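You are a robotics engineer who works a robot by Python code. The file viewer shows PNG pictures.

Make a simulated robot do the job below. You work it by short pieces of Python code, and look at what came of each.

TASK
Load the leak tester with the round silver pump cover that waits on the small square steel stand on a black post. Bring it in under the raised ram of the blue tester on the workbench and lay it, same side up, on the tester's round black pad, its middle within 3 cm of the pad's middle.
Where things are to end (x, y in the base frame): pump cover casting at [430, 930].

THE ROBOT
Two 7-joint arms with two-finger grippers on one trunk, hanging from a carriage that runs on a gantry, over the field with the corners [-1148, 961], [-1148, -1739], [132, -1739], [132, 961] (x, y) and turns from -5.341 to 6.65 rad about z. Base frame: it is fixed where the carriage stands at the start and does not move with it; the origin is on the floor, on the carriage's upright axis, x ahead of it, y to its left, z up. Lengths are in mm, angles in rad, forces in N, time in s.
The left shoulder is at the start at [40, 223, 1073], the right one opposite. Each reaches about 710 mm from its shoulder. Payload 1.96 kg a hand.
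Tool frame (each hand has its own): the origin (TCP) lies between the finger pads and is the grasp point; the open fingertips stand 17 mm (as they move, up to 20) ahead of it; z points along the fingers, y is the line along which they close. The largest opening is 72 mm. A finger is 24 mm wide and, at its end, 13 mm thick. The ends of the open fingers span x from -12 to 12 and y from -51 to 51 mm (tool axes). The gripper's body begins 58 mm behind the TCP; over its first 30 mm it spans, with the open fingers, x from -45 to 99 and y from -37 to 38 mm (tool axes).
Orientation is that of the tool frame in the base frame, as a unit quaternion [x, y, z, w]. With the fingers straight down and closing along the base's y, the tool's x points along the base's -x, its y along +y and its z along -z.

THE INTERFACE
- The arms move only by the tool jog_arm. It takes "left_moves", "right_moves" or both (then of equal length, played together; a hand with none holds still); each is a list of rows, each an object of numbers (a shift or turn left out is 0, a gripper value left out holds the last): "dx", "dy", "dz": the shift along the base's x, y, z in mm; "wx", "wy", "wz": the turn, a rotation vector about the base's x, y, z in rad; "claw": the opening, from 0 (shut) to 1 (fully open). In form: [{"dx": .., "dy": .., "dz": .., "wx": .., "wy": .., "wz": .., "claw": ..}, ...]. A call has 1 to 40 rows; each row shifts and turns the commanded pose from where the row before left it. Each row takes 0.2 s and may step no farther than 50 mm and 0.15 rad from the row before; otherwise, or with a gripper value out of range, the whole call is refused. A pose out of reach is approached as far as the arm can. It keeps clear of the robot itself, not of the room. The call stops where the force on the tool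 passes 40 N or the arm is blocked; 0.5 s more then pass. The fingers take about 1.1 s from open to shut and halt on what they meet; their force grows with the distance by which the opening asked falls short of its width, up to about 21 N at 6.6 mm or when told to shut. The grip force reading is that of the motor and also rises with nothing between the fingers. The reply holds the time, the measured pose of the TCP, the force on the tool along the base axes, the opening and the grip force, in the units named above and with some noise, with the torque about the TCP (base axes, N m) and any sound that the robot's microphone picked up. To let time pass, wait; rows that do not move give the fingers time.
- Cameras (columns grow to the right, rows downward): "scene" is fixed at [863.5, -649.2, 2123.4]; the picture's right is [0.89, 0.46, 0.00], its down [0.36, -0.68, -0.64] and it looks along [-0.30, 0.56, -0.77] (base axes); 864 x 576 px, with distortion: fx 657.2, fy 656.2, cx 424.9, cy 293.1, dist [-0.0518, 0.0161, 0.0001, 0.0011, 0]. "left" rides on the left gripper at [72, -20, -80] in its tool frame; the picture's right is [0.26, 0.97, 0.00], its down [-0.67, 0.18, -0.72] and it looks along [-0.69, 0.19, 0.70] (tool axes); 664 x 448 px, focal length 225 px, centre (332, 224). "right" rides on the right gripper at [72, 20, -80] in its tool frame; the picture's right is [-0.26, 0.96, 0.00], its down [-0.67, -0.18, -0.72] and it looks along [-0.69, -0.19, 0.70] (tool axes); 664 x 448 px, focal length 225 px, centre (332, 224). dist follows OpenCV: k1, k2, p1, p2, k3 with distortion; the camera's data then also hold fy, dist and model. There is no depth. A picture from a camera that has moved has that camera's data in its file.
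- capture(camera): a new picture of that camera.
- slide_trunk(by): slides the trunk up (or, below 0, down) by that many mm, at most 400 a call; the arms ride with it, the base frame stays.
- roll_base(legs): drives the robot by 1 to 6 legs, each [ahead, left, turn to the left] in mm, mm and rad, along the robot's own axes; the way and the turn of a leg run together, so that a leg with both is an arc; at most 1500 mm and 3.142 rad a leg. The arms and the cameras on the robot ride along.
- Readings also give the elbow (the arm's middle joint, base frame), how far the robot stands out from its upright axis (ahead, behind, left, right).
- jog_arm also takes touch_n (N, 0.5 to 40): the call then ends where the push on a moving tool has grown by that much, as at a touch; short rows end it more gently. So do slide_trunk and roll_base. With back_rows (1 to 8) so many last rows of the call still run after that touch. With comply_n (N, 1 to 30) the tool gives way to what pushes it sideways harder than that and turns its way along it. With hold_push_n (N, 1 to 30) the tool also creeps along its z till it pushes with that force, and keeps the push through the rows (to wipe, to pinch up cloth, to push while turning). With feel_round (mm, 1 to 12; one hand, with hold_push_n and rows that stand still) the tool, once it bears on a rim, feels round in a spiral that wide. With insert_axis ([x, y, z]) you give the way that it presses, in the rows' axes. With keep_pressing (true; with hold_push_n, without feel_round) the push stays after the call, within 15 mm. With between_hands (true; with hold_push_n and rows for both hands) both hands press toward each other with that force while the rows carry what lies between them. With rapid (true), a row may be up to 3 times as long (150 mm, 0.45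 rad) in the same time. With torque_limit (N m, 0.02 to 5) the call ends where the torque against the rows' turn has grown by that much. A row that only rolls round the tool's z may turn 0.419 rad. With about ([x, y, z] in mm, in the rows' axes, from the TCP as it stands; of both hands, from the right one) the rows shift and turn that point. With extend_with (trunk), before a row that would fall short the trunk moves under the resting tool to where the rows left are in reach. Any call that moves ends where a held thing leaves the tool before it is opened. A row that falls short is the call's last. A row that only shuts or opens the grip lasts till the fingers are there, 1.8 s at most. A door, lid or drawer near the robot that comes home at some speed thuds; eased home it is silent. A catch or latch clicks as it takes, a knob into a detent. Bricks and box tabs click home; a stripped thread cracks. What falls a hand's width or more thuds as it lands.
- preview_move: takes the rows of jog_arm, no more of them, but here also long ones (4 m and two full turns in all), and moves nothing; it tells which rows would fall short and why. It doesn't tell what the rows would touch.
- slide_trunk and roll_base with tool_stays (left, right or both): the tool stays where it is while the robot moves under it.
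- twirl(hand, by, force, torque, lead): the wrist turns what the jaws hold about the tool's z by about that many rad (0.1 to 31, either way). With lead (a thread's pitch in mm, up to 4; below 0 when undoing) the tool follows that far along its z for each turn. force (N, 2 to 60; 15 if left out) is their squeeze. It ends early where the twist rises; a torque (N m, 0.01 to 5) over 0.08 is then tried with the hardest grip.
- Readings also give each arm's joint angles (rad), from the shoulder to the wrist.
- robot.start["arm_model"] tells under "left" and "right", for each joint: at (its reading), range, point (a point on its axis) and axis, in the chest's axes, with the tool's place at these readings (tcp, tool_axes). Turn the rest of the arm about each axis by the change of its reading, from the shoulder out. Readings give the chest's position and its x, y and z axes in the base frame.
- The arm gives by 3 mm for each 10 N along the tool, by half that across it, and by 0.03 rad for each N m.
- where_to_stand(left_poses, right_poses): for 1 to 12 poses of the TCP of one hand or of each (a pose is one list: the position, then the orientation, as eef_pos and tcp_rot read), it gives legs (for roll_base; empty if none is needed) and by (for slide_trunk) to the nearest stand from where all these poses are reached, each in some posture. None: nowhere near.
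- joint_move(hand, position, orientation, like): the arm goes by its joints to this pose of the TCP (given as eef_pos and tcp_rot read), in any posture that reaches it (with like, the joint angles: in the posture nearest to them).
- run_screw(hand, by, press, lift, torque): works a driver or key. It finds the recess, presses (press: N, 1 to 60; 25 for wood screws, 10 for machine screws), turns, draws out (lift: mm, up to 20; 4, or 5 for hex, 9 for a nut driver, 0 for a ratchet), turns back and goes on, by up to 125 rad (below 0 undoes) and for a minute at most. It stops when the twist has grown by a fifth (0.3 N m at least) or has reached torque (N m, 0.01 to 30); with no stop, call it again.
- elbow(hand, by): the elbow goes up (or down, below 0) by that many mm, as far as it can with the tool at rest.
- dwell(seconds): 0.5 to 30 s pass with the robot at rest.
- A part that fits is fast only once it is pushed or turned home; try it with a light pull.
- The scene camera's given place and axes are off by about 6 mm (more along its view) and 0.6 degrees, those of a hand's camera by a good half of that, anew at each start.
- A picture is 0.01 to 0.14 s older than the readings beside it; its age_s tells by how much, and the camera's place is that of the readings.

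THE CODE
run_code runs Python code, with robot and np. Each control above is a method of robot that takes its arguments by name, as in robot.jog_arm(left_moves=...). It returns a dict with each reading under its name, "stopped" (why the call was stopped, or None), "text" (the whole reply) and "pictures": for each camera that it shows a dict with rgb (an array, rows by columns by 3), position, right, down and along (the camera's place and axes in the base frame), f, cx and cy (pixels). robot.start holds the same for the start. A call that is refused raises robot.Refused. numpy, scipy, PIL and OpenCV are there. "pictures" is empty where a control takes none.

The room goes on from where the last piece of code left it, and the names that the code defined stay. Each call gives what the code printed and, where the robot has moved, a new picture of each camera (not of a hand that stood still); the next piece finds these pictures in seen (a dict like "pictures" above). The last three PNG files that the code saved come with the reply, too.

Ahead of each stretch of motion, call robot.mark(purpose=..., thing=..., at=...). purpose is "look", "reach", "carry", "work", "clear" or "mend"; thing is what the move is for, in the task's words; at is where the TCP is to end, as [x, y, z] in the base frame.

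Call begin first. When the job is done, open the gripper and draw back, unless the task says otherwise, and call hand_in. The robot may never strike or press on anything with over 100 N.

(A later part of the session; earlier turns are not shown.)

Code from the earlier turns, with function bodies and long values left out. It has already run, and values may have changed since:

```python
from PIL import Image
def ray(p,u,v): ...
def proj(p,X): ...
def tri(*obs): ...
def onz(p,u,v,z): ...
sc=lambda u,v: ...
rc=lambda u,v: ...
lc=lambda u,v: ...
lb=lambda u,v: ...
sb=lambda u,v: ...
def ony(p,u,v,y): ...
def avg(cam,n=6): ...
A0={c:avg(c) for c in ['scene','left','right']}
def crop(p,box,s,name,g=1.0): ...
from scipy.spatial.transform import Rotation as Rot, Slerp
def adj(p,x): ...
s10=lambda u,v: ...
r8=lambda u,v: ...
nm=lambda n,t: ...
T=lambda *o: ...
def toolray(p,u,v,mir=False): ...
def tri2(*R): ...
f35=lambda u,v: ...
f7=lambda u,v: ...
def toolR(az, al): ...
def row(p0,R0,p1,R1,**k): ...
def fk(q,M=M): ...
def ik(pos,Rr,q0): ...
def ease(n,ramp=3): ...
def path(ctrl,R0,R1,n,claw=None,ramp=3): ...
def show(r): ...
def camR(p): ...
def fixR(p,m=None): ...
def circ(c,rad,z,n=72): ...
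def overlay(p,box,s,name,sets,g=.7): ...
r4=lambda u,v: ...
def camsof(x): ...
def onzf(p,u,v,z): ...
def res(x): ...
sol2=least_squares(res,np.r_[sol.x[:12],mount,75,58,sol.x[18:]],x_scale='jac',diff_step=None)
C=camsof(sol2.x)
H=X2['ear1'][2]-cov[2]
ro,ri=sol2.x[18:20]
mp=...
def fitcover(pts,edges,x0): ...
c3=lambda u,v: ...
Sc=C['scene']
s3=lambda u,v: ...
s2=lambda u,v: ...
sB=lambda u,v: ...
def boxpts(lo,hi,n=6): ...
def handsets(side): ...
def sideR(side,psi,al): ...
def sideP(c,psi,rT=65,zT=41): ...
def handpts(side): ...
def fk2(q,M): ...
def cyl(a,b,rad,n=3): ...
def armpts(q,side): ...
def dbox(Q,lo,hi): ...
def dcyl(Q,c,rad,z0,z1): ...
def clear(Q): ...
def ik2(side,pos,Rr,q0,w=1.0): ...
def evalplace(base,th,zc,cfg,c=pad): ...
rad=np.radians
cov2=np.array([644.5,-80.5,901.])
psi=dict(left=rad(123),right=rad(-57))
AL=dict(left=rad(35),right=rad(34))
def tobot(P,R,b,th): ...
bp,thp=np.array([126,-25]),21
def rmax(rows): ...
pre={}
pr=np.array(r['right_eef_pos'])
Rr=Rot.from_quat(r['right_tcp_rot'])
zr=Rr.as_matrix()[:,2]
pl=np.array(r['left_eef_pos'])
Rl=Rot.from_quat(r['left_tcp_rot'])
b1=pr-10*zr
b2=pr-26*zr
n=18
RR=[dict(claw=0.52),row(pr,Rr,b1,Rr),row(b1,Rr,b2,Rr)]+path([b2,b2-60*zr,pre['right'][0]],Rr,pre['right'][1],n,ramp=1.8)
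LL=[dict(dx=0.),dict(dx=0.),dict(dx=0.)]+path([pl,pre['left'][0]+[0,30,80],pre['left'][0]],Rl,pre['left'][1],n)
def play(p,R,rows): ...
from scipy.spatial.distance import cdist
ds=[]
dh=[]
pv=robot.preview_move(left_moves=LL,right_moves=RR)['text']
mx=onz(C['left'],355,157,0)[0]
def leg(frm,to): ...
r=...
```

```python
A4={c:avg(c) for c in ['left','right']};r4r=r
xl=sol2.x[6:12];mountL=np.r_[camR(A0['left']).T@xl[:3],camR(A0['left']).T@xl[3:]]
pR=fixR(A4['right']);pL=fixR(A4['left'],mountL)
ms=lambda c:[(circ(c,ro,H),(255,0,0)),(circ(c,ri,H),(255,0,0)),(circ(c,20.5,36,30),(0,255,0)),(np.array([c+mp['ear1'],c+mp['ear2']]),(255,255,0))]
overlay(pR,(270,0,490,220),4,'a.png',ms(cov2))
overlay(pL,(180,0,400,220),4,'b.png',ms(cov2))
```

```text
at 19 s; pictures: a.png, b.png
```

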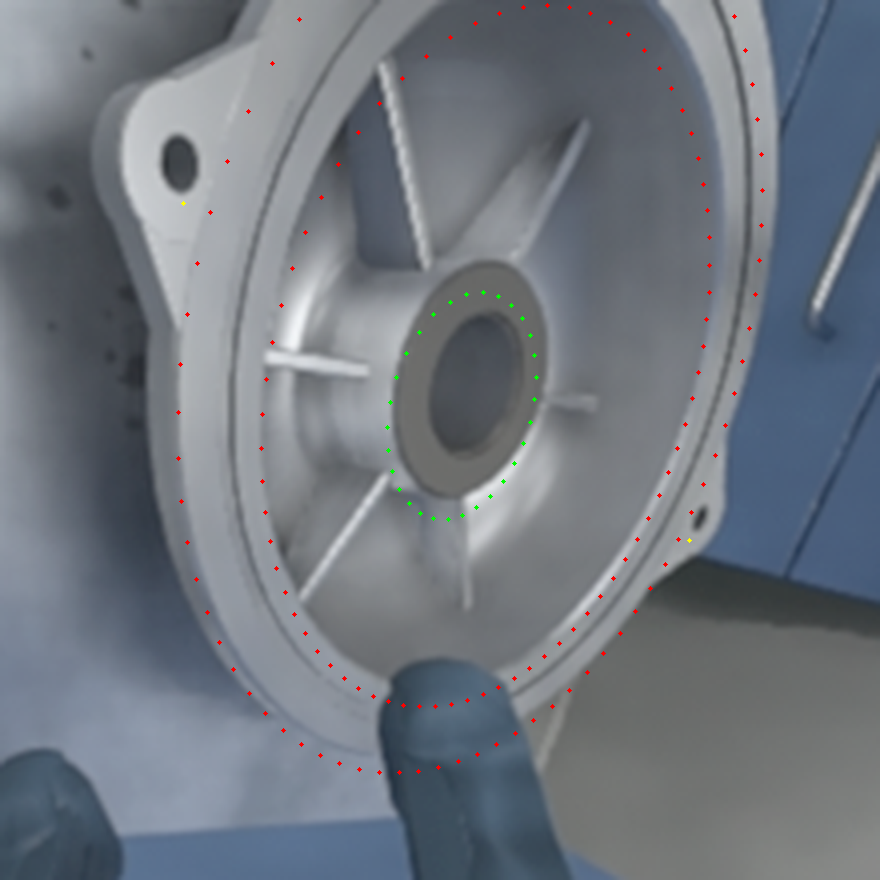

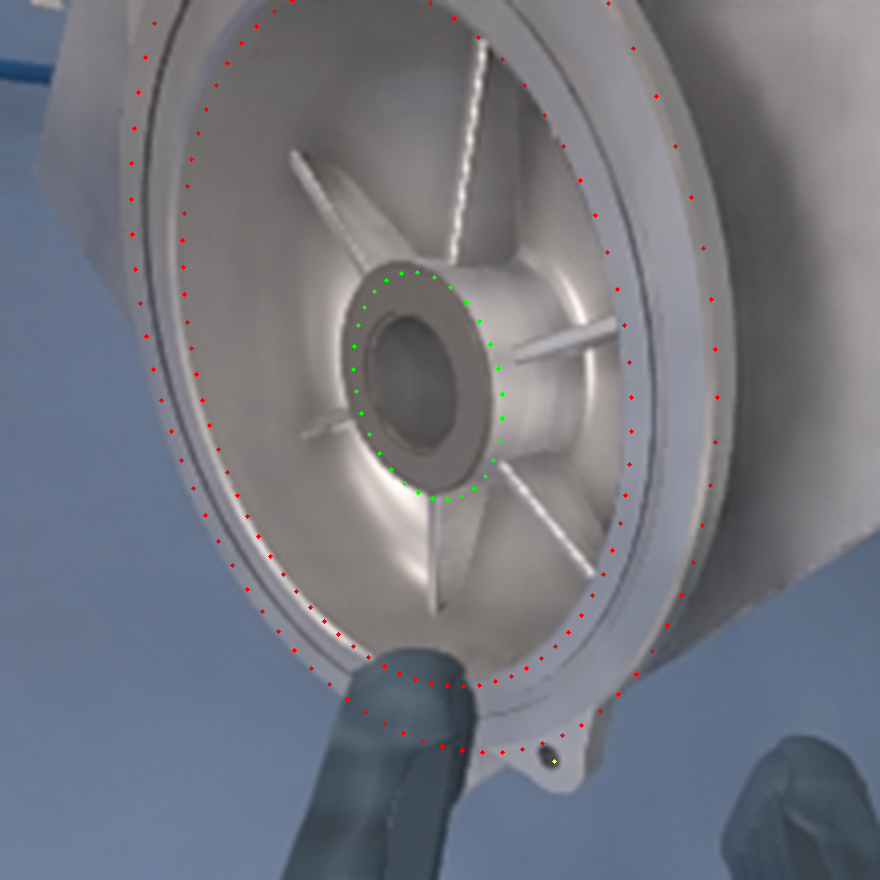

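```python
a4=lambda u,v:np.array([270+u/4-.5,v/4-.5]);b4=lambda u,v:np.array([180+u/4-.5,v/4-.5])
def fitR(pR): return fitcover([(pR,'ear1',*a4(180,163)),(pR,'ear2',*a4(700,518)),(pR,'hub',*a4(474,382))],[(pR,ro,H,[a4(*q) for q in [(180,400),(215,620),(310,742),(780,150),(750,360),(600,640),(225,130)]]),(pR,ri,H,[a4(*q) for q in [(262,420),(300,595),(345,125),(722,200),(672,460)]])],np.r_[cov2,0,0,0])
def fitL(pL): return fitcover([(pL,'ear2',*b4(549,756)),(pL,'hub',*b4(413,381))],[(pL,ro,H,[b4(*q) for q in [(120,150),(160,420),(280,630),(712,380),(680,590),(672,150)]]),(pL,ri,H,[b4(*q) for q in [(622,400),(590,575),(552,135),(180,250),(250,520)]])],np.r_[cov2,0,0,0])
for f,p_ in [(fitR,pR),(fitR,A4['right']),(fitL,pL),(fitL,A4['left'])]:
    x,c=f(p_);print((x[:3]+Rot.from_rotvec(x[3:]).apply([0,0,H])).round(1),np.degrees(x[3:]).round(1),round(c,1))
```

```text
[640.2 -84.7 953.4] [-1.2  1.   1. ] 1.5
[642.4 -86.7 953.6] [-1.4  0.9  0.6] 1.5
[643.  -82.  951.7] [-0.2  1.1 -0. ] 1.6
[644.2 -81.5 949.3] [-0.3  1.4  0.1] 1.6
at 19 s; pictures: none, as the robot has not moved
```

```python
def show2(r):
    print('stopped',r['stopped'],'time',r['time'],'base',r['robot x, y, heading'],r['chest position'])
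    for sd in ('left','right'):
        print(sd,*[r.get(sd+'_'+k) for k in ('eef_pos','tcp_rot','contact_force','torque','gripper_width','grip_force','joint angles','elbow')])
cv={'left':np.array([643,-82.3,902.3]),'right':np.array([641.3,-84,903.3])}
mv={};GG={};RG={}
for sd in ('left','right'):
    RG[sd]=sideR(sd,psi[sd],AL[sd]);GG[sd]=sideP(cv[sd],psi[sd],62.5,41)
    p_=np.array(r[sd+'_eef_pos'])
    mv[sd+'_moves']=path([p_,GG[sd]-45*RG[sd].as_matrix()[:,2],GG[sd]],Rot.from_quat(r[sd+'_tcp_rot']),RG[sd],8,ramp=3)
print(GG)
robot.mark(purpose='reach',thing='pump cover',at=[float(x) for x in GG['right']])
r=robot.jog_arm(**mv);show2(r)
if r['stopped'] is None and all(np.linalg.norm(r[sd+'_contact_force'])<4 and np.linalg.norm(r[sd+'_eef_pos']-GG[sd])<3 for sd in GG):
    r=robot.jog_arm(left_moves=[dict(claw=0.)],right_moves=[dict(claw=0.)]);show2(r)
```

```text
{'left': array([608.96006031, -29.8830895 , 943.3       ]), 'right': array([ 675.33993969, -136.4169105 ,  944.3       ])}
stopped None time 21.6 base [127.1, -25.7, 0.367] [127.6, -25.6, 1073.1]
left [608.4, -30.2, 944.4] [-0.271, 0.915, -0.286, 0.085] [-0.4, 0.7, -0.3] [0.0, 0.02, 0.02] 36.9 0.0 [1.92, -0.293, 1.196, 0.909, 0.686, -0.543, 0.209] [335.7, 185.9, 1146.0]
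right [674.7, -136.0, 943.4] [-0.271, 0.917, 0.28, -0.084] [0.6, 0.5, 0.1] [0.0, -0.03, 0.02] 37.0 0.1 [2.136, 0.562, 0.436, 1.018, 0.614, -1.374, -0.948] [483.4, -267.0, 1176.3]
stopped None time 22.9 base [127.1, -25.7, 0.367] [127.4, -25.2, 1073.1]
left [607.8, -30.4, 943.2] [-0.274, 0.914, -0.289, 0.084] [1.8, 2.9, -1.6] [0.06, 0.19, 0.16] 8.7 20.8 [1.915, -0.286, 1.197, 0.916, 0.684, -0.538, 0.213] [337.5, 185.7, 1143.1]
right [673.2, -137.3, 943.9] [-0.271, 0.917, 0.281, -0.084] [-0.3, 0.7, 0.3] [0.06, -0.03, 0.09] 9.9 20.9 [2.136, 0.562, 0.438, 1.019, 0.614, -1.374, -0.949] [483.4, -267.0, 1176.3]
at 23 s; pictures: scene, right, left
```

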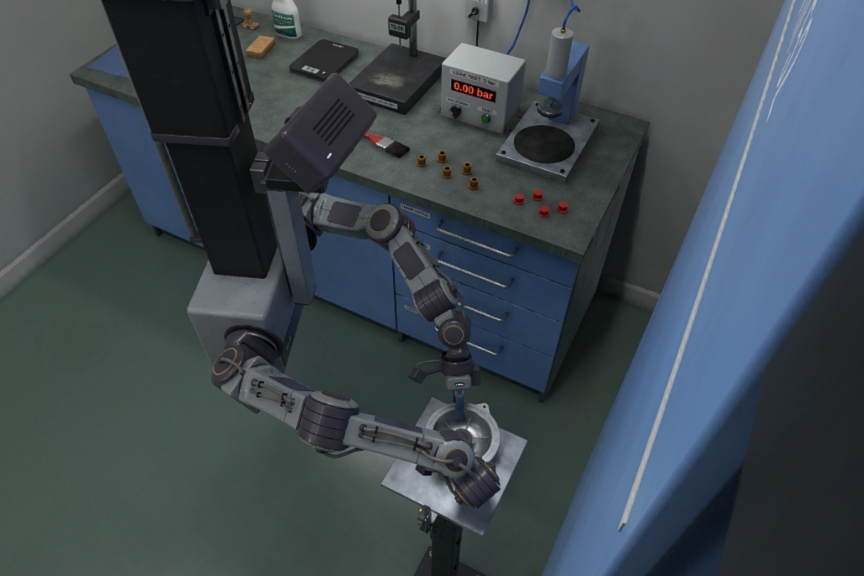

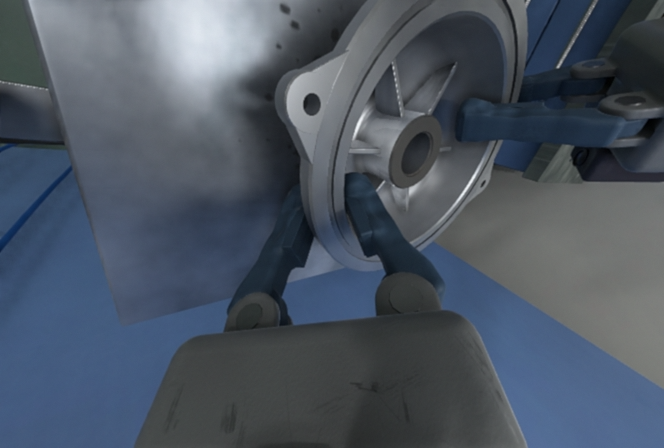

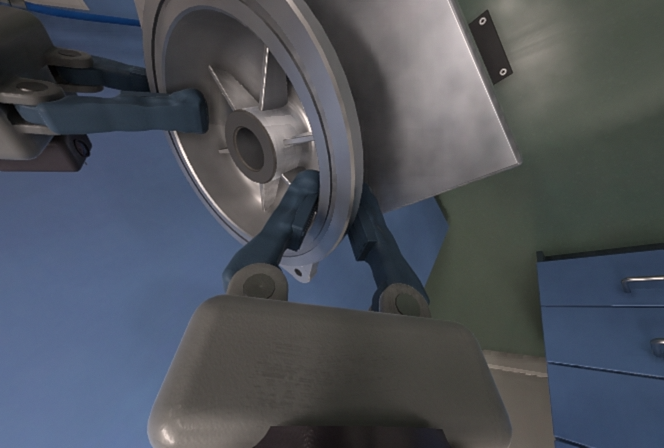

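```python
r5=r;A5=dict(seen)
robot.mark(purpose='carry',thing='pump cover',at=[float(x) for x in np.array(r['right_eef_pos'])+[0,0,35]])
r=robot.slide_trunk(by=35);show2(r)
A6={c:avg(c,3) for c in ['left','right']};r6=r
Image.fromarray(np.vstack([np.hstack([A5['left']['rgb'][:300,100:450],A5['right']['rgb'][:300,220:570]]),np.hstack([A6['left']['rgb'][:300,100:450],A6['right']['rgb'][:300,220:570]])])).resize((1050,900),Image.LANCZOS).save('a.png')
```

```text
stopped None time 24.1 base [127.1, -25.7, 0.367] [126.6, -26.0, 1107.0]
left [606.9, -29.1, 977.5] [-0.272, 0.916, -0.281, 0.084] [0.8, 1.2, -10.6] [0.5, 0.29, 0.14] 8.7 21.5 [1.923, -0.298, 1.19, 0.904, 0.693, -0.55, 0.213] [336.2, 184.9, 1181.2]
right [674.9, -136.8, 979.0] [-0.271, 0.917, 0.281, -0.084] [0.1, -0.6, -1.4] [0.0, 0.0, -0.03] 17.3 0.2 [2.135, 0.56, 0.44, 1.012, 0.627, -1.377, -0.958] [482.2, -265.0, 1203.7]
at 24 s; pictures: scene, right, left, a.png
```

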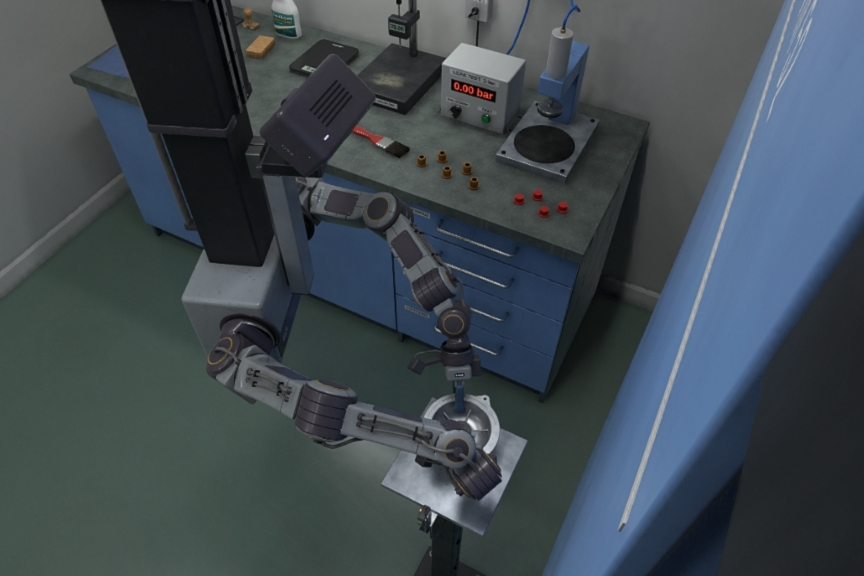

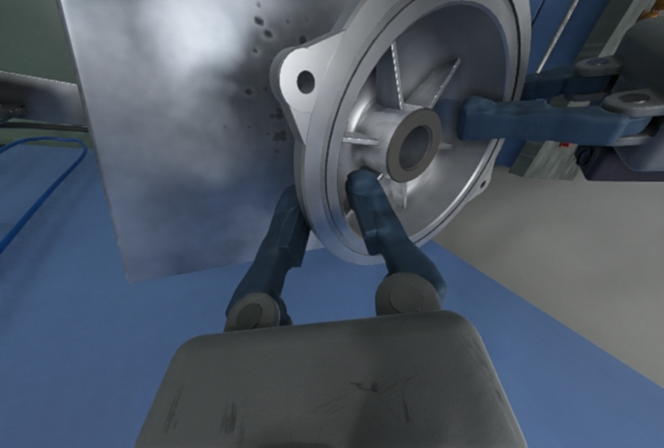

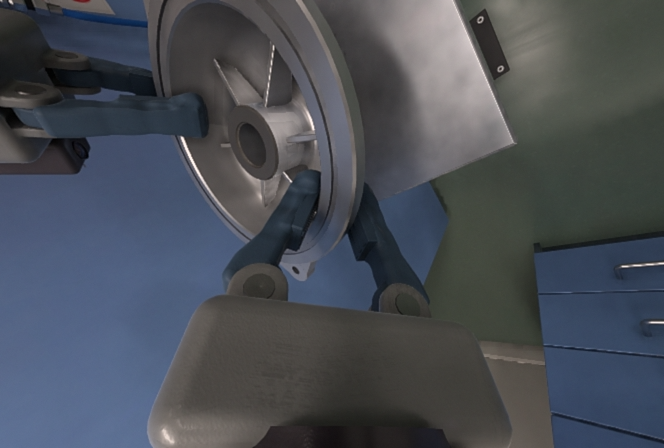

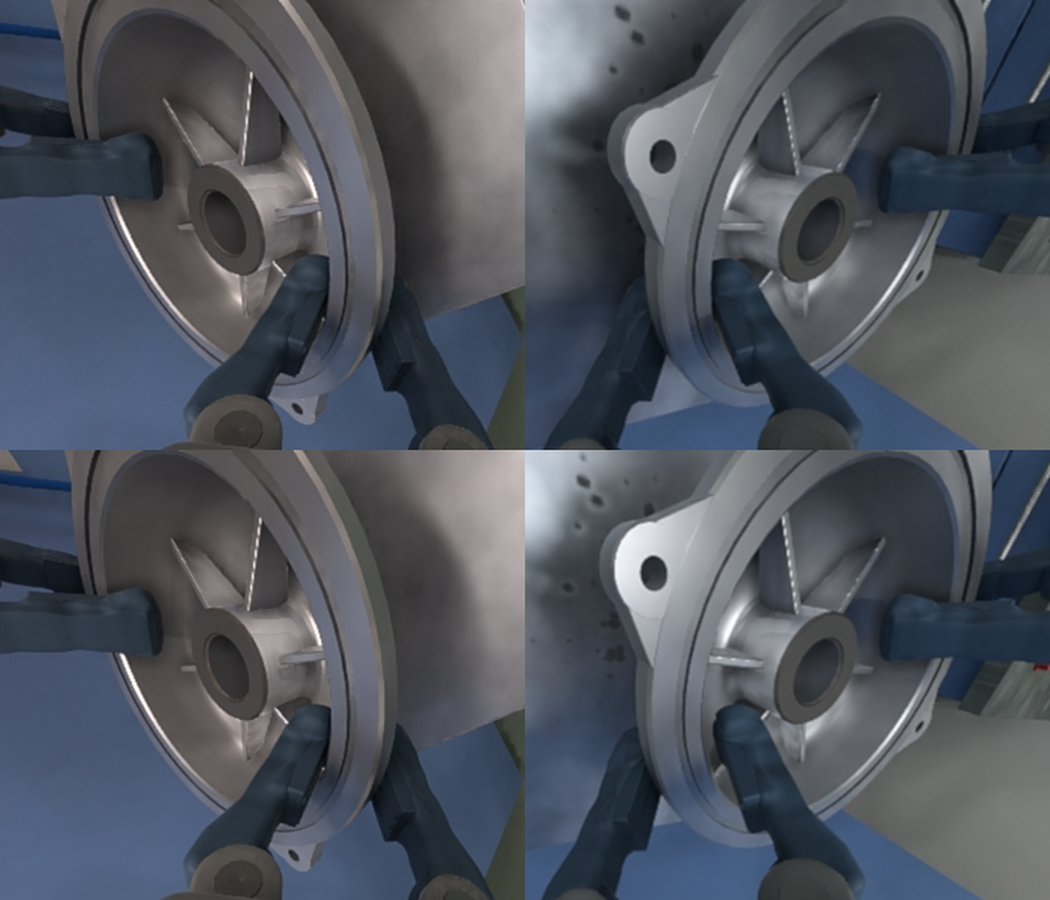

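```python
print(r5['text']);print('-----');print(r6['text'])
```

```text
time: 22.9
left_eef_pos: [607.8, -30.4, 943.2]
left_tcp_rot: [-0.274, 0.914, -0.289, 0.084]
left_contact_force: [1.8, 2.9, -1.6]
left_mean force: [0.32, 1.16, -0.3]
left_torque: [0.06, 0.19, 0.16]
left_gripper_width: 8.7
left_grip_force: 20.8
left_joint angles: [1.915, -0.286, 1.197, 0.916, 0.684, -0.538, 0.213]
left_elbow: [337.5, 185.7, 1143.1]
right_eef_pos: [673.2, -137.3, 943.9]
right_tcp_rot: [-0.271, 0.917, 0.281, -0.084]
right_contact_force: [-0.3, 0.7, 0.3]
right_mean force: [-0.27, 0.11, 0.02]
right_torque: [0.06, -0.03, 0.09]
right_gripper_width: 9.9
right_grip_force: 20.9
right_joint angles: [2.136, 0.562, 0.438, 1.019, 0.614, -1.374, -0.949]
right_elbow: [483.4, -267.0, 1176.3]
left joints allow a turn about the tool's z of: [3.84, -3.491]
right joints allow a turn about the tool's z of: [4.712, -3.84]
trunk travel left (down, up): [-396.0, 444.0]
robot x, y, heading: [127.1, -25.7, 0.367]
stands out: [545.0, 94.0, 286.0, 452.0]
chest position: [127.4, -25.2, 1073.1]
chest axes: [[0.9338, 0.3579, 0.0], [-0.3579, 0.9338, 0.0004], [0.0002, -0.0004, 1.0]]
-----
time: 24.1
left_eef_pos: [606.9, -29.1, 977.5]
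left_tcp_rot: [-0.272, 0.916, -0.281, 0.084]
left_contact_force: [0.8, 1.2, -10.6]
left_torque: [0.5, 0.29, 0.14]
left_gripper_width: 8.7
left_grip_force: 21.5
left_joint angles: [1.923, -0.298, 1.19, 0.904, 0.693, -0.55, 0.213]
left_elbow: [336.2, 184.9, 1181.2]
right_eef_pos: [674.9, -136.8, 979.0]
right_tcp_rot: [-0.271, 0.917, 0.281, -0.084]
right_contact_force: [0.1, -0.6, -1.4]
right_torque: [0.0, 0.0, -0.03]
right_gripper_width: 17.3
right_grip_force: 0.2
right_joint angles: [2.135, 0.56, 0.44, 1.012, 0.627, -1.377, -0.958]
right_elbow: [482.2, -265.0, 1203.7]
trunk travel left (down, up): [-431.0, 409.0]
robot x, y, heading: [127.1, -25.7, 0.367]
stands out: [544.0, 94.0, 287.0, 452.0]
chest position: [126.6, -26.0, 1107.0]
chest axes: [[0.9338, 0.3578, -0.0006], [-0.3578, 0.9338, 0.0003], [0.0007, -0.0001, 1.0]]
at 24 s; pictures: none, as the robot has not moved
```

```python
robot.mark(purpose='mend',thing='pump cover',at=r['right_eef_pos'])
r=robot.jog_arm(right_moves=[dict(claw=0.),dict(claw=0.)]);show2(r);print(r.get('left_mean force'),r.get('right_mean force'))
```

```text
stopped None time 24.7 base [127.1, -25.7, 0.367] [126.6, -26.0, 1107.1]
left [607.6, -29.0, 978.5] [-0.271, 0.916, -0.283, 0.083] [-1.3, 3.3, -11.8] [0.43, 0.26, -0.05] 8.7 20.5 [1.923, -0.293, 1.192, 0.909, 0.691, -0.55, 0.211] [336.5, 183.7, 1179.0]
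right [674.3, -137.0, 979.3] [-0.271, 0.917, 0.281, -0.084] [1.8, -3.8, -0.1] [0.05, 0.03, 0.13] 13.5 11.3 [2.135, 0.56, 0.438, 1.009, 0.625, -1.379, -0.958] [482.2, -265.0, 1203.7]
[-0.22, 1.58, -10.99] [0.39, -1.67, -1.17]
at 25 s; pictures: scene, right
```

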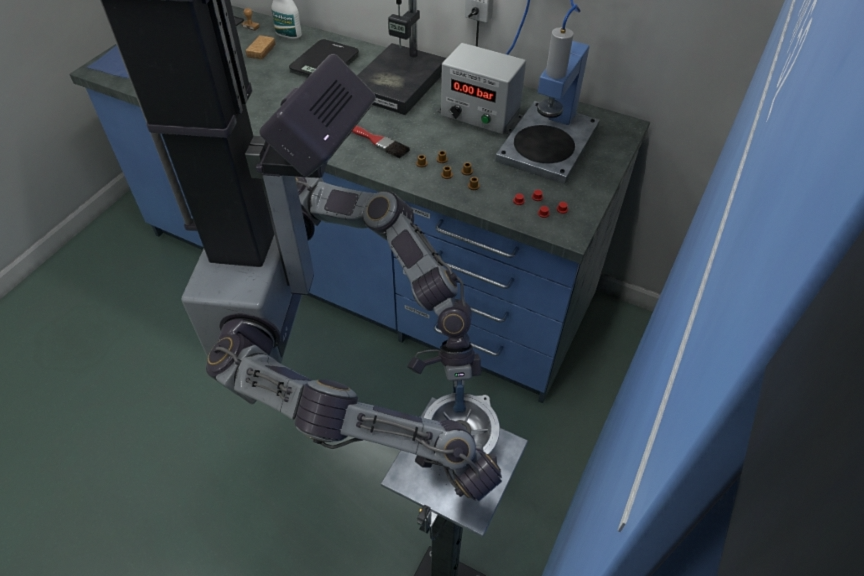

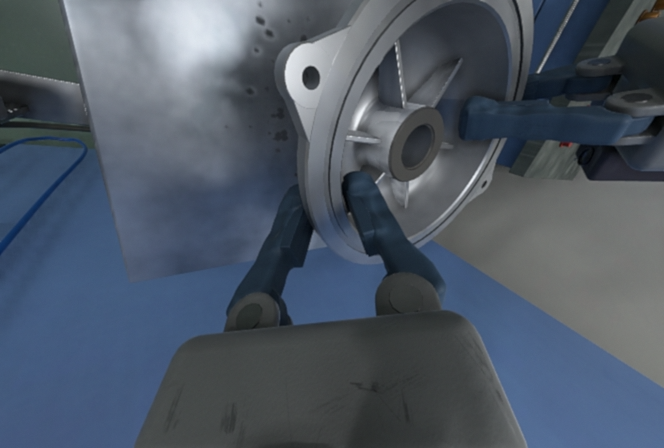

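```python
r=robot.dwell(seconds=1.0);show2(r);print(r.get('left_mean force'),r.get('right_mean force'))
A7={c:avg(c,4) for c in ['left','right']};r7=r
crop(A7['right'],(270,0,550,280),3.5,'a.png',.7);crop(A7['left'],(120,0,400,290),3.5,'b.png',.7)
```

```text
stopped None time 25.7 base [127.1, -25.7, 0.367] [126.6, -26.0, 1107.1]
left [608.7, -28.8, 977.4] [-0.271, 0.916, -0.285, 0.082] [-1.5, 3.5, -12.1] [0.2, 0.18, -0.06] 8.7 20.8 [1.92, -0.288, 1.194, 0.913, 0.688, -0.546, 0.209] [337.7, 187.0, 1182.0]
right [674.1, -137.3, 979.7] [-0.27, 0.915, 0.287, -0.085] [2.0, -4.1, 0.5] [0.45, 0.14, 0.06] 12.0 21.0 [2.129, 0.565, 0.443, 1.004, 0.62, -1.389, -0.96] [481.4, -269.0, 1203.8]
[-2.04, 3.62, -11.9] [2.06, -3.8, -0.03]
at 26 s; pictures: scene, a.png, b.png
```

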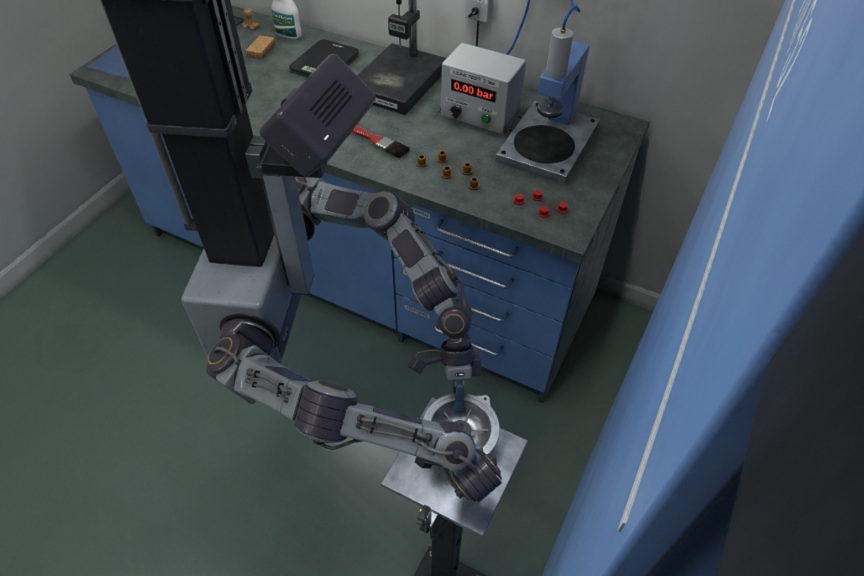

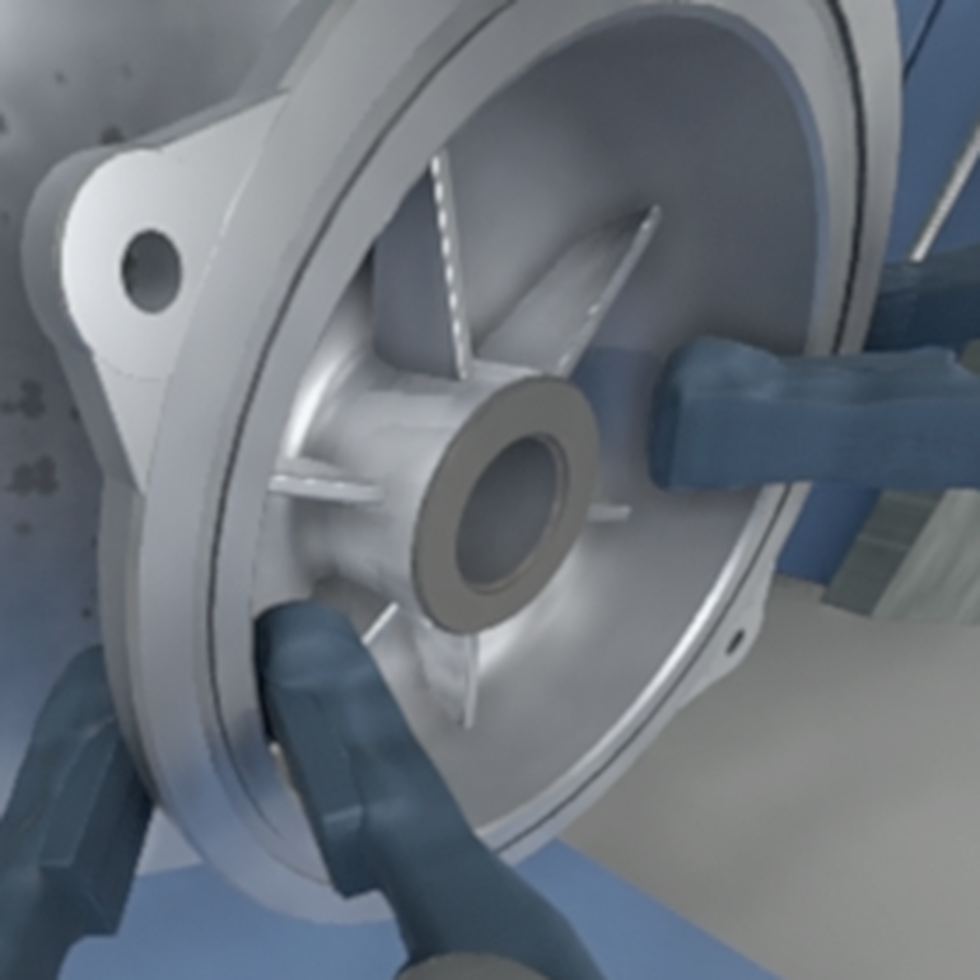

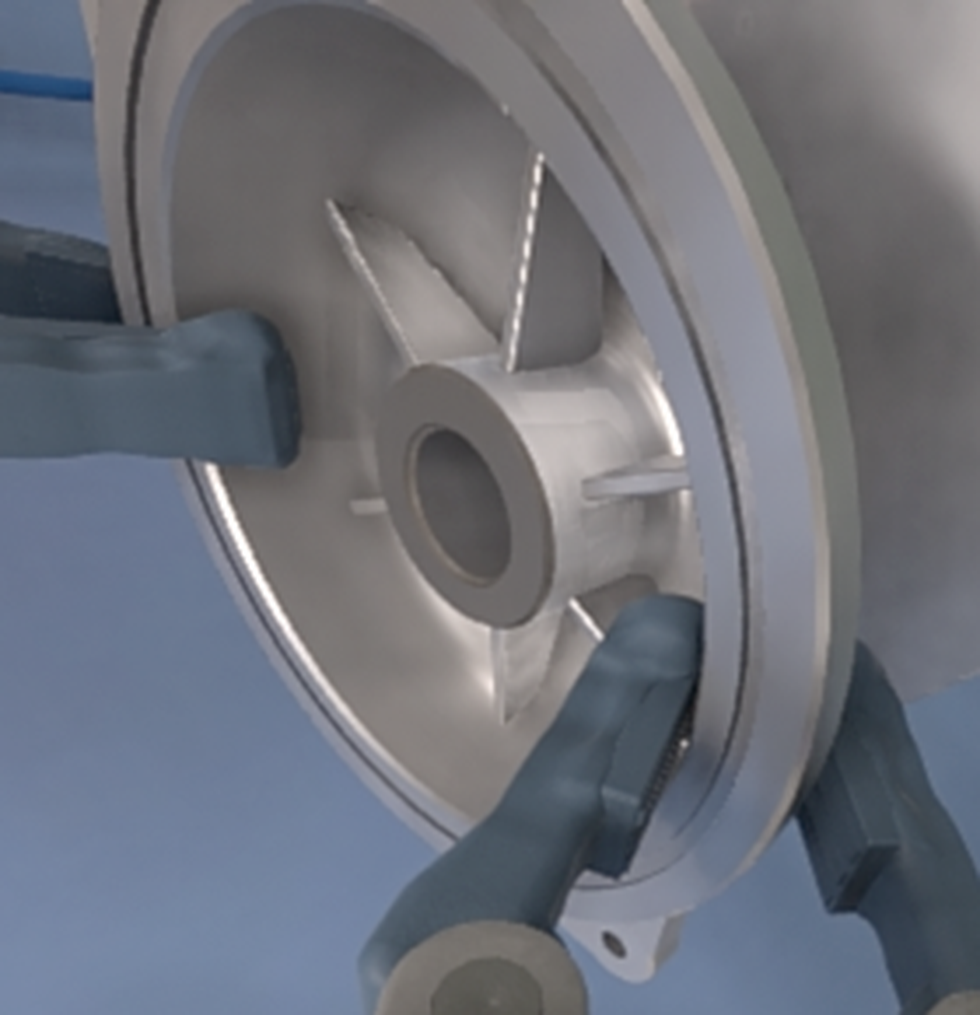

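```python
a7=lambda u,v:np.array([270+u/3.5-.5,v/3.5-.5]);b7=lambda u,v:np.array([120+u/3.5-.5,v/3.5-.5])
pR=fixR(A7['right']);pL=fixR(A7['left'],mountL)
ptsR=[(pR,'ear1',*a7(151,271)),(pR,'ear2',*a7(737,641)),(pR,'hub',*a7(511,514))]
edR=[(pR,ro,H,[a7(*q) for q in [(140,600),(165,370),(245,175),(175,835),(340,922),(902,120),(800,520),(600,790)]]),(pR,ri,H,[a7(*q) for q in [(255,560),(310,360),(440,140),(690,8),(825,230)]])]
ptsL=[(pL,'ear2',*b7(614,943)),(pL,'hub',*b7(458,503))]
edL=[(pL,ro,H,[b7(*q) for q in [(94,150),(230,580),(400,815),(820,500),(745,220),(760,850)]]),(pL,ri,H,[b7(*q) for q in [(700,530),(630,310),(510,115),(168,200),(320,3)]])]
for P_,E_ in [(ptsR,edR),(ptsL,edL),(ptsR+ptsL,edR+edL)]:
    x7,c=fitcover(P_,E_,np.r_[642,-83,937,0,0,0]);print(x7[:3].round(1),np.degrees(x7[3:]).round(1),round(c,1))
R7=Rot.from_rotvec(x7[3:])
for sd in GG:
    q=R7.inv().apply(r7[sd+'_eef_pos']-x7[:3]);print(sd,np.linalg.norm(q[:2]).round(1),np.degrees(np.arctan2(q[1],q[0])).round(1),q[2].round(1))
```

```text
[636.6 -81.5 937.4] [ 1.5  0.9 -2.5] 4.5
[640.1 -84.3 935.7] [ 1.4  0.3 -2.7] 4.5
[636.5 -82.9 938. ] [ 1.1  1.8 -2.7] 24.9
left 62.1 120.5 37.4
right 64.7 -53.1 43.9
at 26 s; pictures: none, as the robot has not moved
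```

```python
cc=np.array([638.5,-83,936.5])
def both(r,c,shift,ang,n,ramp=3):
    s=ease(n,ramp);mv={}
    for sd in ('left','right'):
        p_=np.array(r[sd+'_eef_pos']);Rs=[Rot.from_euler('z',ang*k) for k in s]
        ps=[c+np.array(shift)*k+R_.apply(p_-c) for k,R_ in zip(s,Rs)]
        mv[sd+'_moves']=[row(ps[i],Rs[i],ps[i+1],Rs[i+1]) for i in range(n)]
    return mv
bx,by,th=r['robot x, y, heading']
goal=np.r_[bx,by,0]+Rot.from_euler('z',th).apply([407,-238,0]);shift=np.r_[(goal-cc)[:2],-12];print(shift)
mv=both(r,cc,shift,rad(20),10)
pv=robot.preview_move(**mv)['text'];print(pv)
held=lambda r:r['stopped'] is None and all(r[s+'_grip_force']>17 and 6<r[s+'_gripper_width']<14 for s in ('left','right'))
if 'every row is in reach' in pv:
    robot.mark(purpose='carry',thing='pump cover',at=[490.,785.,967.])
    r=robot.jog_arm(**mv);show2(r);r8=r
    if held(r) and max(np.linalg.norm(r[s+'_contact_force']) for s in ('left','right'))<22:
        W=[r['robot x, y, heading'],[110,118,rad(41)],[110,262,rad(61)],[124,400,rad(80)]]
        r=robot.roll_base(legs=[leg(W[i],W[i+1]) for i in range(3)]);print(r['text'])
```

```text
[-46.10454132 -18.81265423 -12.        ]
every row is in reach
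stopped None time 28.2 base [127.1, -25.7, 0.367] [126.7, -26.0, 1107.1]
left [545.8, -60.5, 965.8] [-0.428, 0.855, -0.264, 0.129] [-2.8, 4.4, -13.3] [0.15, 0.31, 0.09] 8.7 20.9 [1.955, -0.234, 1.37, 1.382, 0.873, -0.042, 0.731] [331.1, 197.4, 1193.2]
right [645.0, -140.5, 968.3] [-0.425, 0.854, 0.27, -0.132] [2.8, -4.6, 0.9] [0.43, 0.43, 0.1] 13.1 21.6 [2.152, 0.475, 0.281, 1.079, 0.476, -1.494, -1.166] [483.4, -248.4, 1214.8]
time: 32.2
left_eef_pos: [374.7, 738.3, 965.7]
left_tcp_rot: [0.79, -0.538, 0.168, -0.242]
left_contact_force: [-5.0, -1.2, -13.1]
left_torque: [-0.17, 0.3, 0.06]
left_gripper_width: 8.7
left_grip_force: 20.7
left_joint angles: [1.955, -0.236, 1.37, 1.382, 0.873, -0.044, 0.731]
left_elbow: [42.5, 693.0, 1196.5]
right_eef_pos: [495.7, 782.0, 968.3]
right_tcp_rot: [0.788, -0.538, -0.17, 0.247]
right_contact_force: [4.9, 1.2, 1.6]
right_torque: [-0.11, 0.58, 0.1]
right_gripper_width: 13.1
right_grip_force: 20.9
right_joint angles: [2.155, 0.476, 0.281, 1.084, 0.478, -1.491, -1.166]
right_elbow: [500.2, 587.6, 1213.3]
trunk travel left (down, up): [-430.0, 410.0]
robot x, y, heading: [128.5, 400.6, 1.388]
stands out: [551.0, 94.0, 284.0, 434.0]
chest position: [126.5, 399.6, 1106.4]
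chest axes: [[0.1837, 0.983, -0.0007], [-0.983, 0.1837, 0.0002], [0.0003, 0.0007, 1.0]]
at 32 s; pictures: scene, right, left
```

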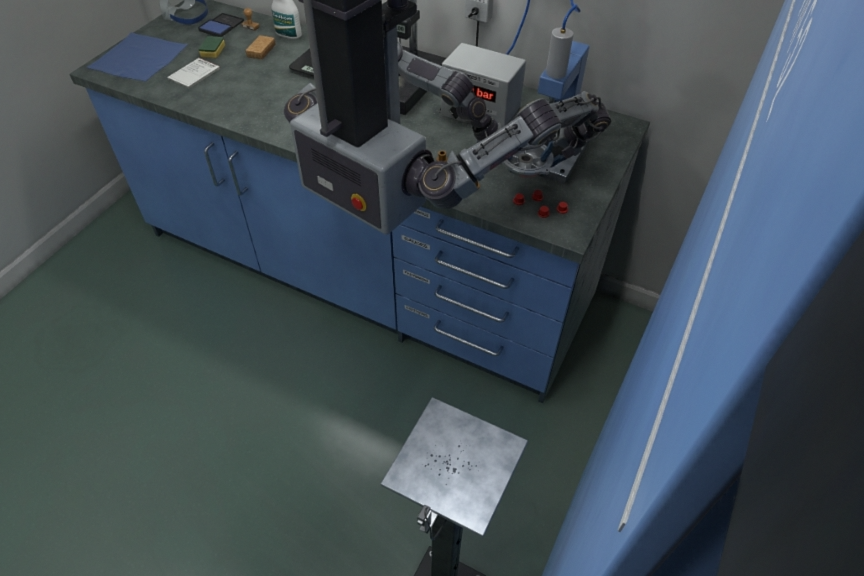

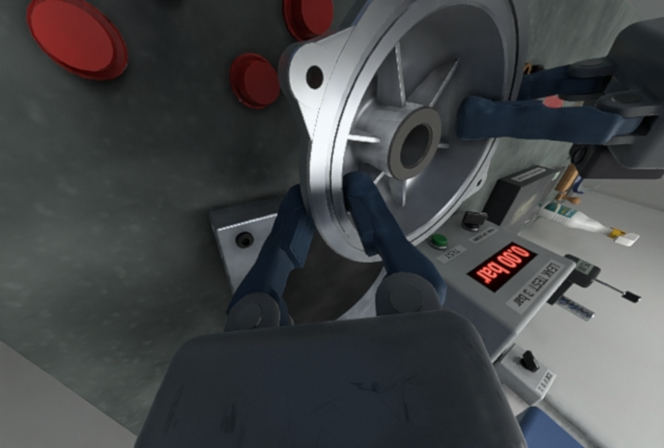

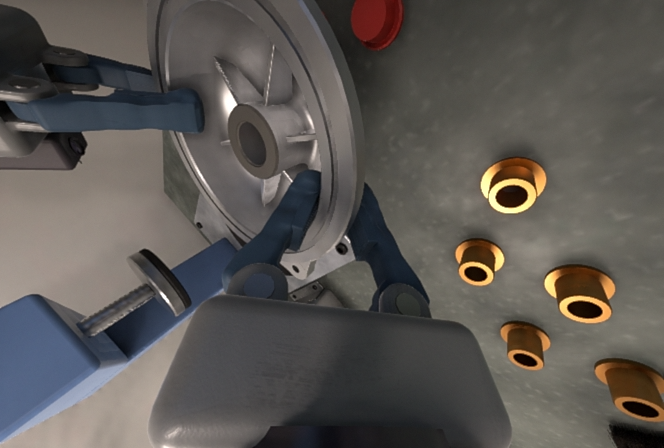

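```python
A9={c:avg(c,4) for c in ['left','right']};r9=r
pR=fixR(A9['right']);pL=fixR(A9['left'],mountL)
pc=np.array([429,929.3,889.])
sets=[(circ(pc,91,0),(255,0,0)),(circ(pc,37,118,36),(0,255,0)),(circ(pc,37,129.5,36),(0,255,0)),(boxpts([397,896,1074],[462,1120,1126],10),(255,255,0)),(boxpts([320,817,857],[539,1124,888],12),(0,255,255)),(boxpts([78,955,857],[285,1100,1038],10),(255,0,255))]
overlay(pL,(0,160,400,448),2.5,'a.png',sets);overlay(pR,(190,160,610,448),2.5,'b.png',sets)
```

```text
at 32 s; pictures: a.png, b.png
```

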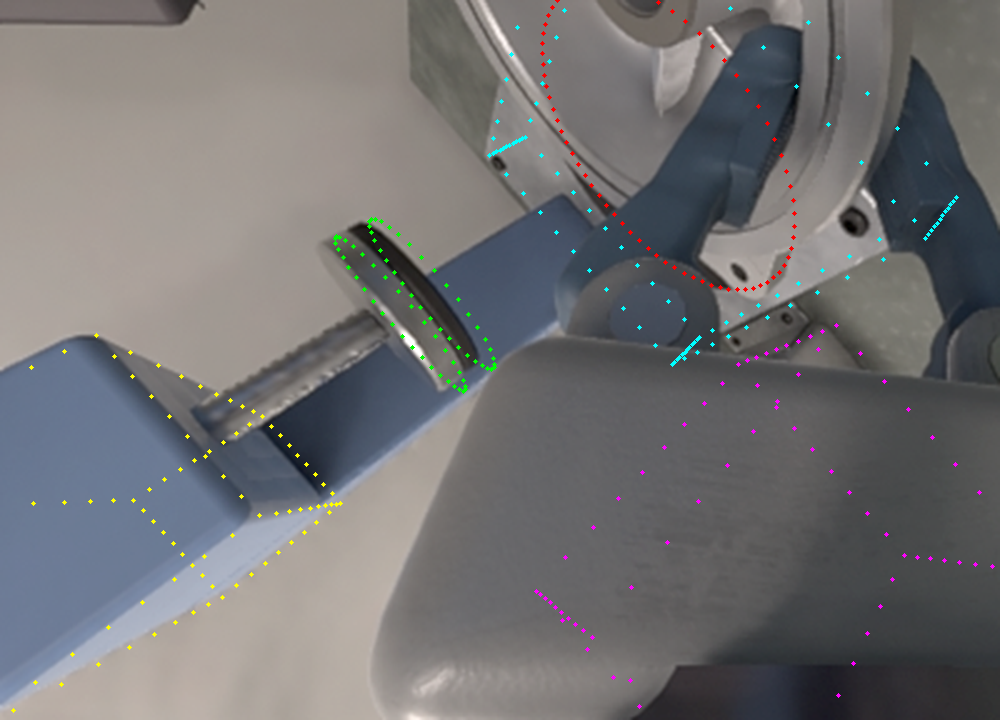

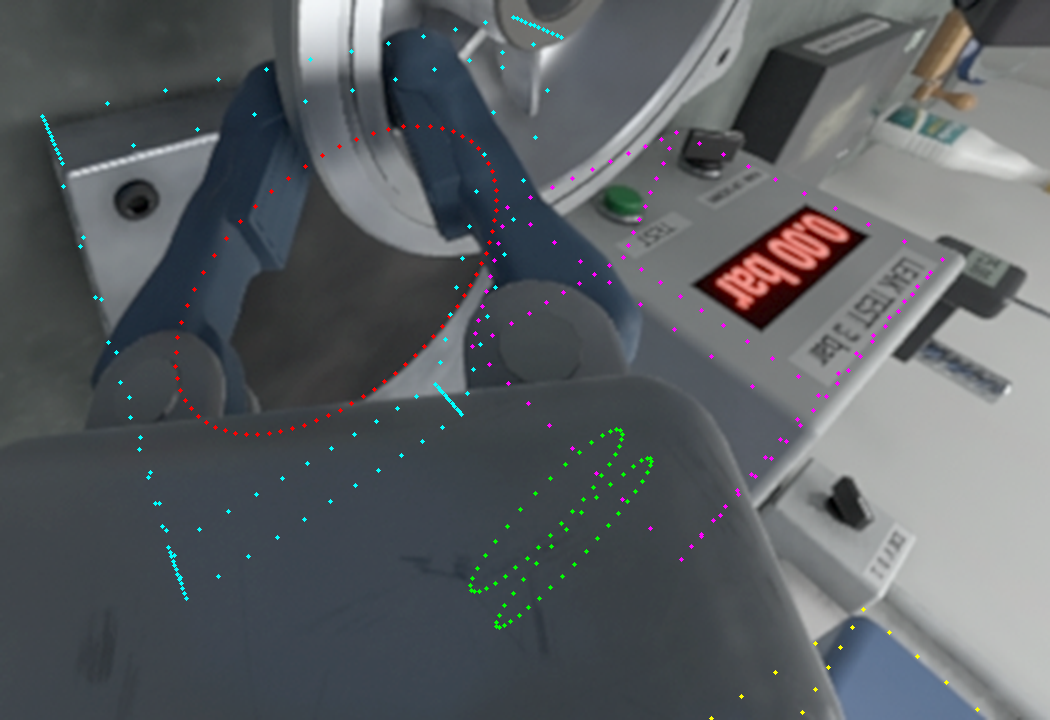

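```python
a9=lambda u,v:(pL,u/2.5-.5,160+v/2.5-.5);b9=lambda u,v:(pR,190+u/2.5-.5,160+v/2.5-.5)
print('plate FR',tri(b9(68,175),sB(433,797)),tri(b9(68,175),(C['left'],*lb(567,556)[1:])))
print('bolt FR',tri(b9(138,201),sB(415,769)),'bolt FL',tri(a9(852,223),sB(151,685)),'bolt BR',tri(a9(498,162),sB(552,542)))
print('block',tri(a9(90,336),sB(408,447)),tri(a9(250,515),sB(308,420)))
print('box top FR',tri(b9(815,432),sB(172,372)),'FL',tri(b9(962,258),(Sc,442,64)))
print('green',tri(b9(622,200),sB(70,536)))
o=np.array(r['chest position']);Rb=np.array(r['chest axes']).T
mid=(np.array(r['left_eef_pos'])+r['right_eef_pos'])/2
off=cc-(np.array(r7['left_eef_pos'])+r7['right_eef_pos'])/2
cnow=mid+Rot.from_euler('z',r['robot x, y, heading'][2]-0.367+rad(20)).apply(off);print('cover',cnow)
for dy in (60,100,140,170):
  for dz in (0,-35):
    out=[]
    for sd in ('left','right'):
        a,hd=armpts(np.array(r[sd+'_joint angles']),sd);a=a@Rb.T+o
        hd=Rot.from_quat(r[sd+'_tcp_rot']).apply(handpts(sd))+r[sd+'_eef_pos']
        out+=[sd,clear(a+[-2,dy,dz]),clear(hd+[-2,dy,dz])]
    print(dy,dz,out)
```

```text
plate FR (array([537.5, 826.2, 879.9]), [0.4, 0.4]) (array([538.4, 821.8, 887.1]), [0.1, 0.1])
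bolt FR (array([520.2, 837.9, 887.3]), [0.8, 0.8]) bolt FL (array([346.7, 809.4, 914.4]), [3.3, 3.3]) bolt BR (array([ 522.2, 1099.3,  896.1]), [0.7, 0.7])
block (array([ 462.8,  896.4, 1075. ]), [0.1, 0.1]) (array([ 398.4,  894.4, 1075.1]), [0.2, 0.2])
box top FR (array([ 287.2,  951.4, 1044.4]), [1.4, 1.4]) FL (array([  72.9,  950.2, 1043.6]), [1.1, 1.1])
green (array([228.4, 940.9, 902.2]), [0.8, 0.8])
cover [434.57278688 757.3181978  924.95      ]
60 0 ['left', ('block', 137), ('ram', 79), 'right', ('block', 63), ('ram', 39)]
60 -35 ['left', ('block', 137), ('ram', 92), 'right', ('block', 63), ('ram', 40)]
100 0 ['left', ('block', 104), ('ram', 44), 'right', ('block', 40), ('ram', 23)]
100 -35 ['left', ('block', 104), ('ram', 60), 'right', ('block', 40), ('ram', 26)]
140 0 ['left', ('block', 76), ('ram', 18), 'right', ('block', 36), ('ram', 4)]
140 -35 ['left', ('box', 64), ('ram', 36), 'right', ('block', 35), ('ram', 22)]
170 0 ['left', ('box', 53), ('ram', 7), 'right', ('block', 36), ('ram', 12)]
170 -35 ['left', ('box', 35), ('box', 24), 'right', ('block', 35), ('ram', 30)]
at 32 s; pictures: none, as the robot has not moved
```

```python
def fingerpts(width):
    be=np.arcsin((width/2-18.25)/65)
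    out0=np.array([(13.5,0),(12.8,1.5),(13.6,15.4),(22,45),(28,62),(24,69)])   # outer outline when open by 17 deg, from the pivot
    a=be-rad(17);Rm=np.array([[np.cos(a),np.sin(a)],[-np.sin(a),np.cos(a)]]);o=out0@Rm.T+[22.6,-52.7]
    o=np.vstack([np.linspace(o[i],o[i+1],5) for i in range(len(o)-1)]+[[[36.5,-53]]])
    return np.array([(x,s*y,z) for y,z in o for s in (1,-1) for x in (-13,0,13)])
def hand2(sd,w): return np.vstack([handpts(sd)[:-48],fingerpts(w)])
for dz in (0,-18):
    print('dz',dz,[(dy,[clear(Rot.from_quat(r[sd+'_tcp_rot']).apply(hand2(sd,r[sd+'_gripper_width']))+r[sd+'_eef_pos']+[-2*dy/172,dy,dz])[1] for sd in ('left','right')]) for dy in (80,100,120,140,160,172)])
for w in (22,30):
  for sd in ('left','right'):
    R_=Rot.from_quat(r[sd+'_tcp_rot']);z=R_.as_matrix()[:,2]
    print(w,sd,[(k,clear(R_.apply(hand2(sd,w))+r[sd+'_eef_pos']+[-2,172,-38]-k*z)) for k in (0,15,30,45,60)])
```

```text
dz 0 [(80, [72, 33]), (100, [56, 27]), (120, [41, 18]), (140, [29, 15]), (160, [21, 18]), (172, [17, 22])]
dz -18 [(80, [75, 32]), (100, [60, 26]), (120, [45, 21]), (140, [33, 20]), (160, [24, 24]), (172, [20, 28])]
22 left [(0, ('box', 22)), (15, ('box', 22)), (30, ('box', 22)), (45, ('box', 22)), (60, ('box', 22))]
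22 right [(0, ('ram', 32)), (15, ('ram', 37)), (30, ('ram', 41)), (45, ('ram', 43)), (60, ('ram', 44))]
30 left [(0, ('box', 22)), (15, ('box', 22)), (30, ('box', 22)), (45, ('box', 22)), (60, ('box', 22))]
30 right [(0, ('ram', 32)), (15, ('ram', 37)), (30, ('ram', 39)), (45, ('ram', 39)), (60, ('ram', 40))]
at 32 s; pictures: none, as the robot has not moved
```

```python
b=r['robot x, y, heading']
robot.mark(purpose='carry',thing='pump cover',at=[492.,955.,931.])
r=robot.roll_base(legs=[leg(b,[b[0]-3,b[1]+172,b[2]])]);show2(r)
A10={c:avg(c,4) for c in ['left','right']};r10=r
pR=fixR(A10['right']);pL=fixR(A10['left'],mountL)
overlay(pL,(0,0,664,448),1.6,'a.png',sets);overlay(pR,(0,0,664,448),1.6,'b.png',sets)
```

```text
stopped None time 34.0 base [123.0, 570.7, 1.389] [122.0, 569.6, 1107.2]
left [369.8, 908.1, 966.3] [0.79, -0.537, 0.167, -0.243] [-5.2, -0.3, -12.9] [-0.16, 0.28, -0.01] 8.7 20.8 [1.955, -0.234, 1.37, 1.382, 0.873, -0.044, 0.731] [40.2, 860.0, 1192.7]
right [491.5, 951.4, 967.5] [0.788, -0.538, -0.171, 0.246] [5.5, 0.4, 1.8] [-0.09, 0.58, 0.04] 13.1 21.1 [2.155, 0.476, 0.281, 1.084, 0.478, -1.491, -1.166] [498.0, 755.5, 1215.1]
at 34 s; pictures: scene, right, left, a.png, b.png
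```

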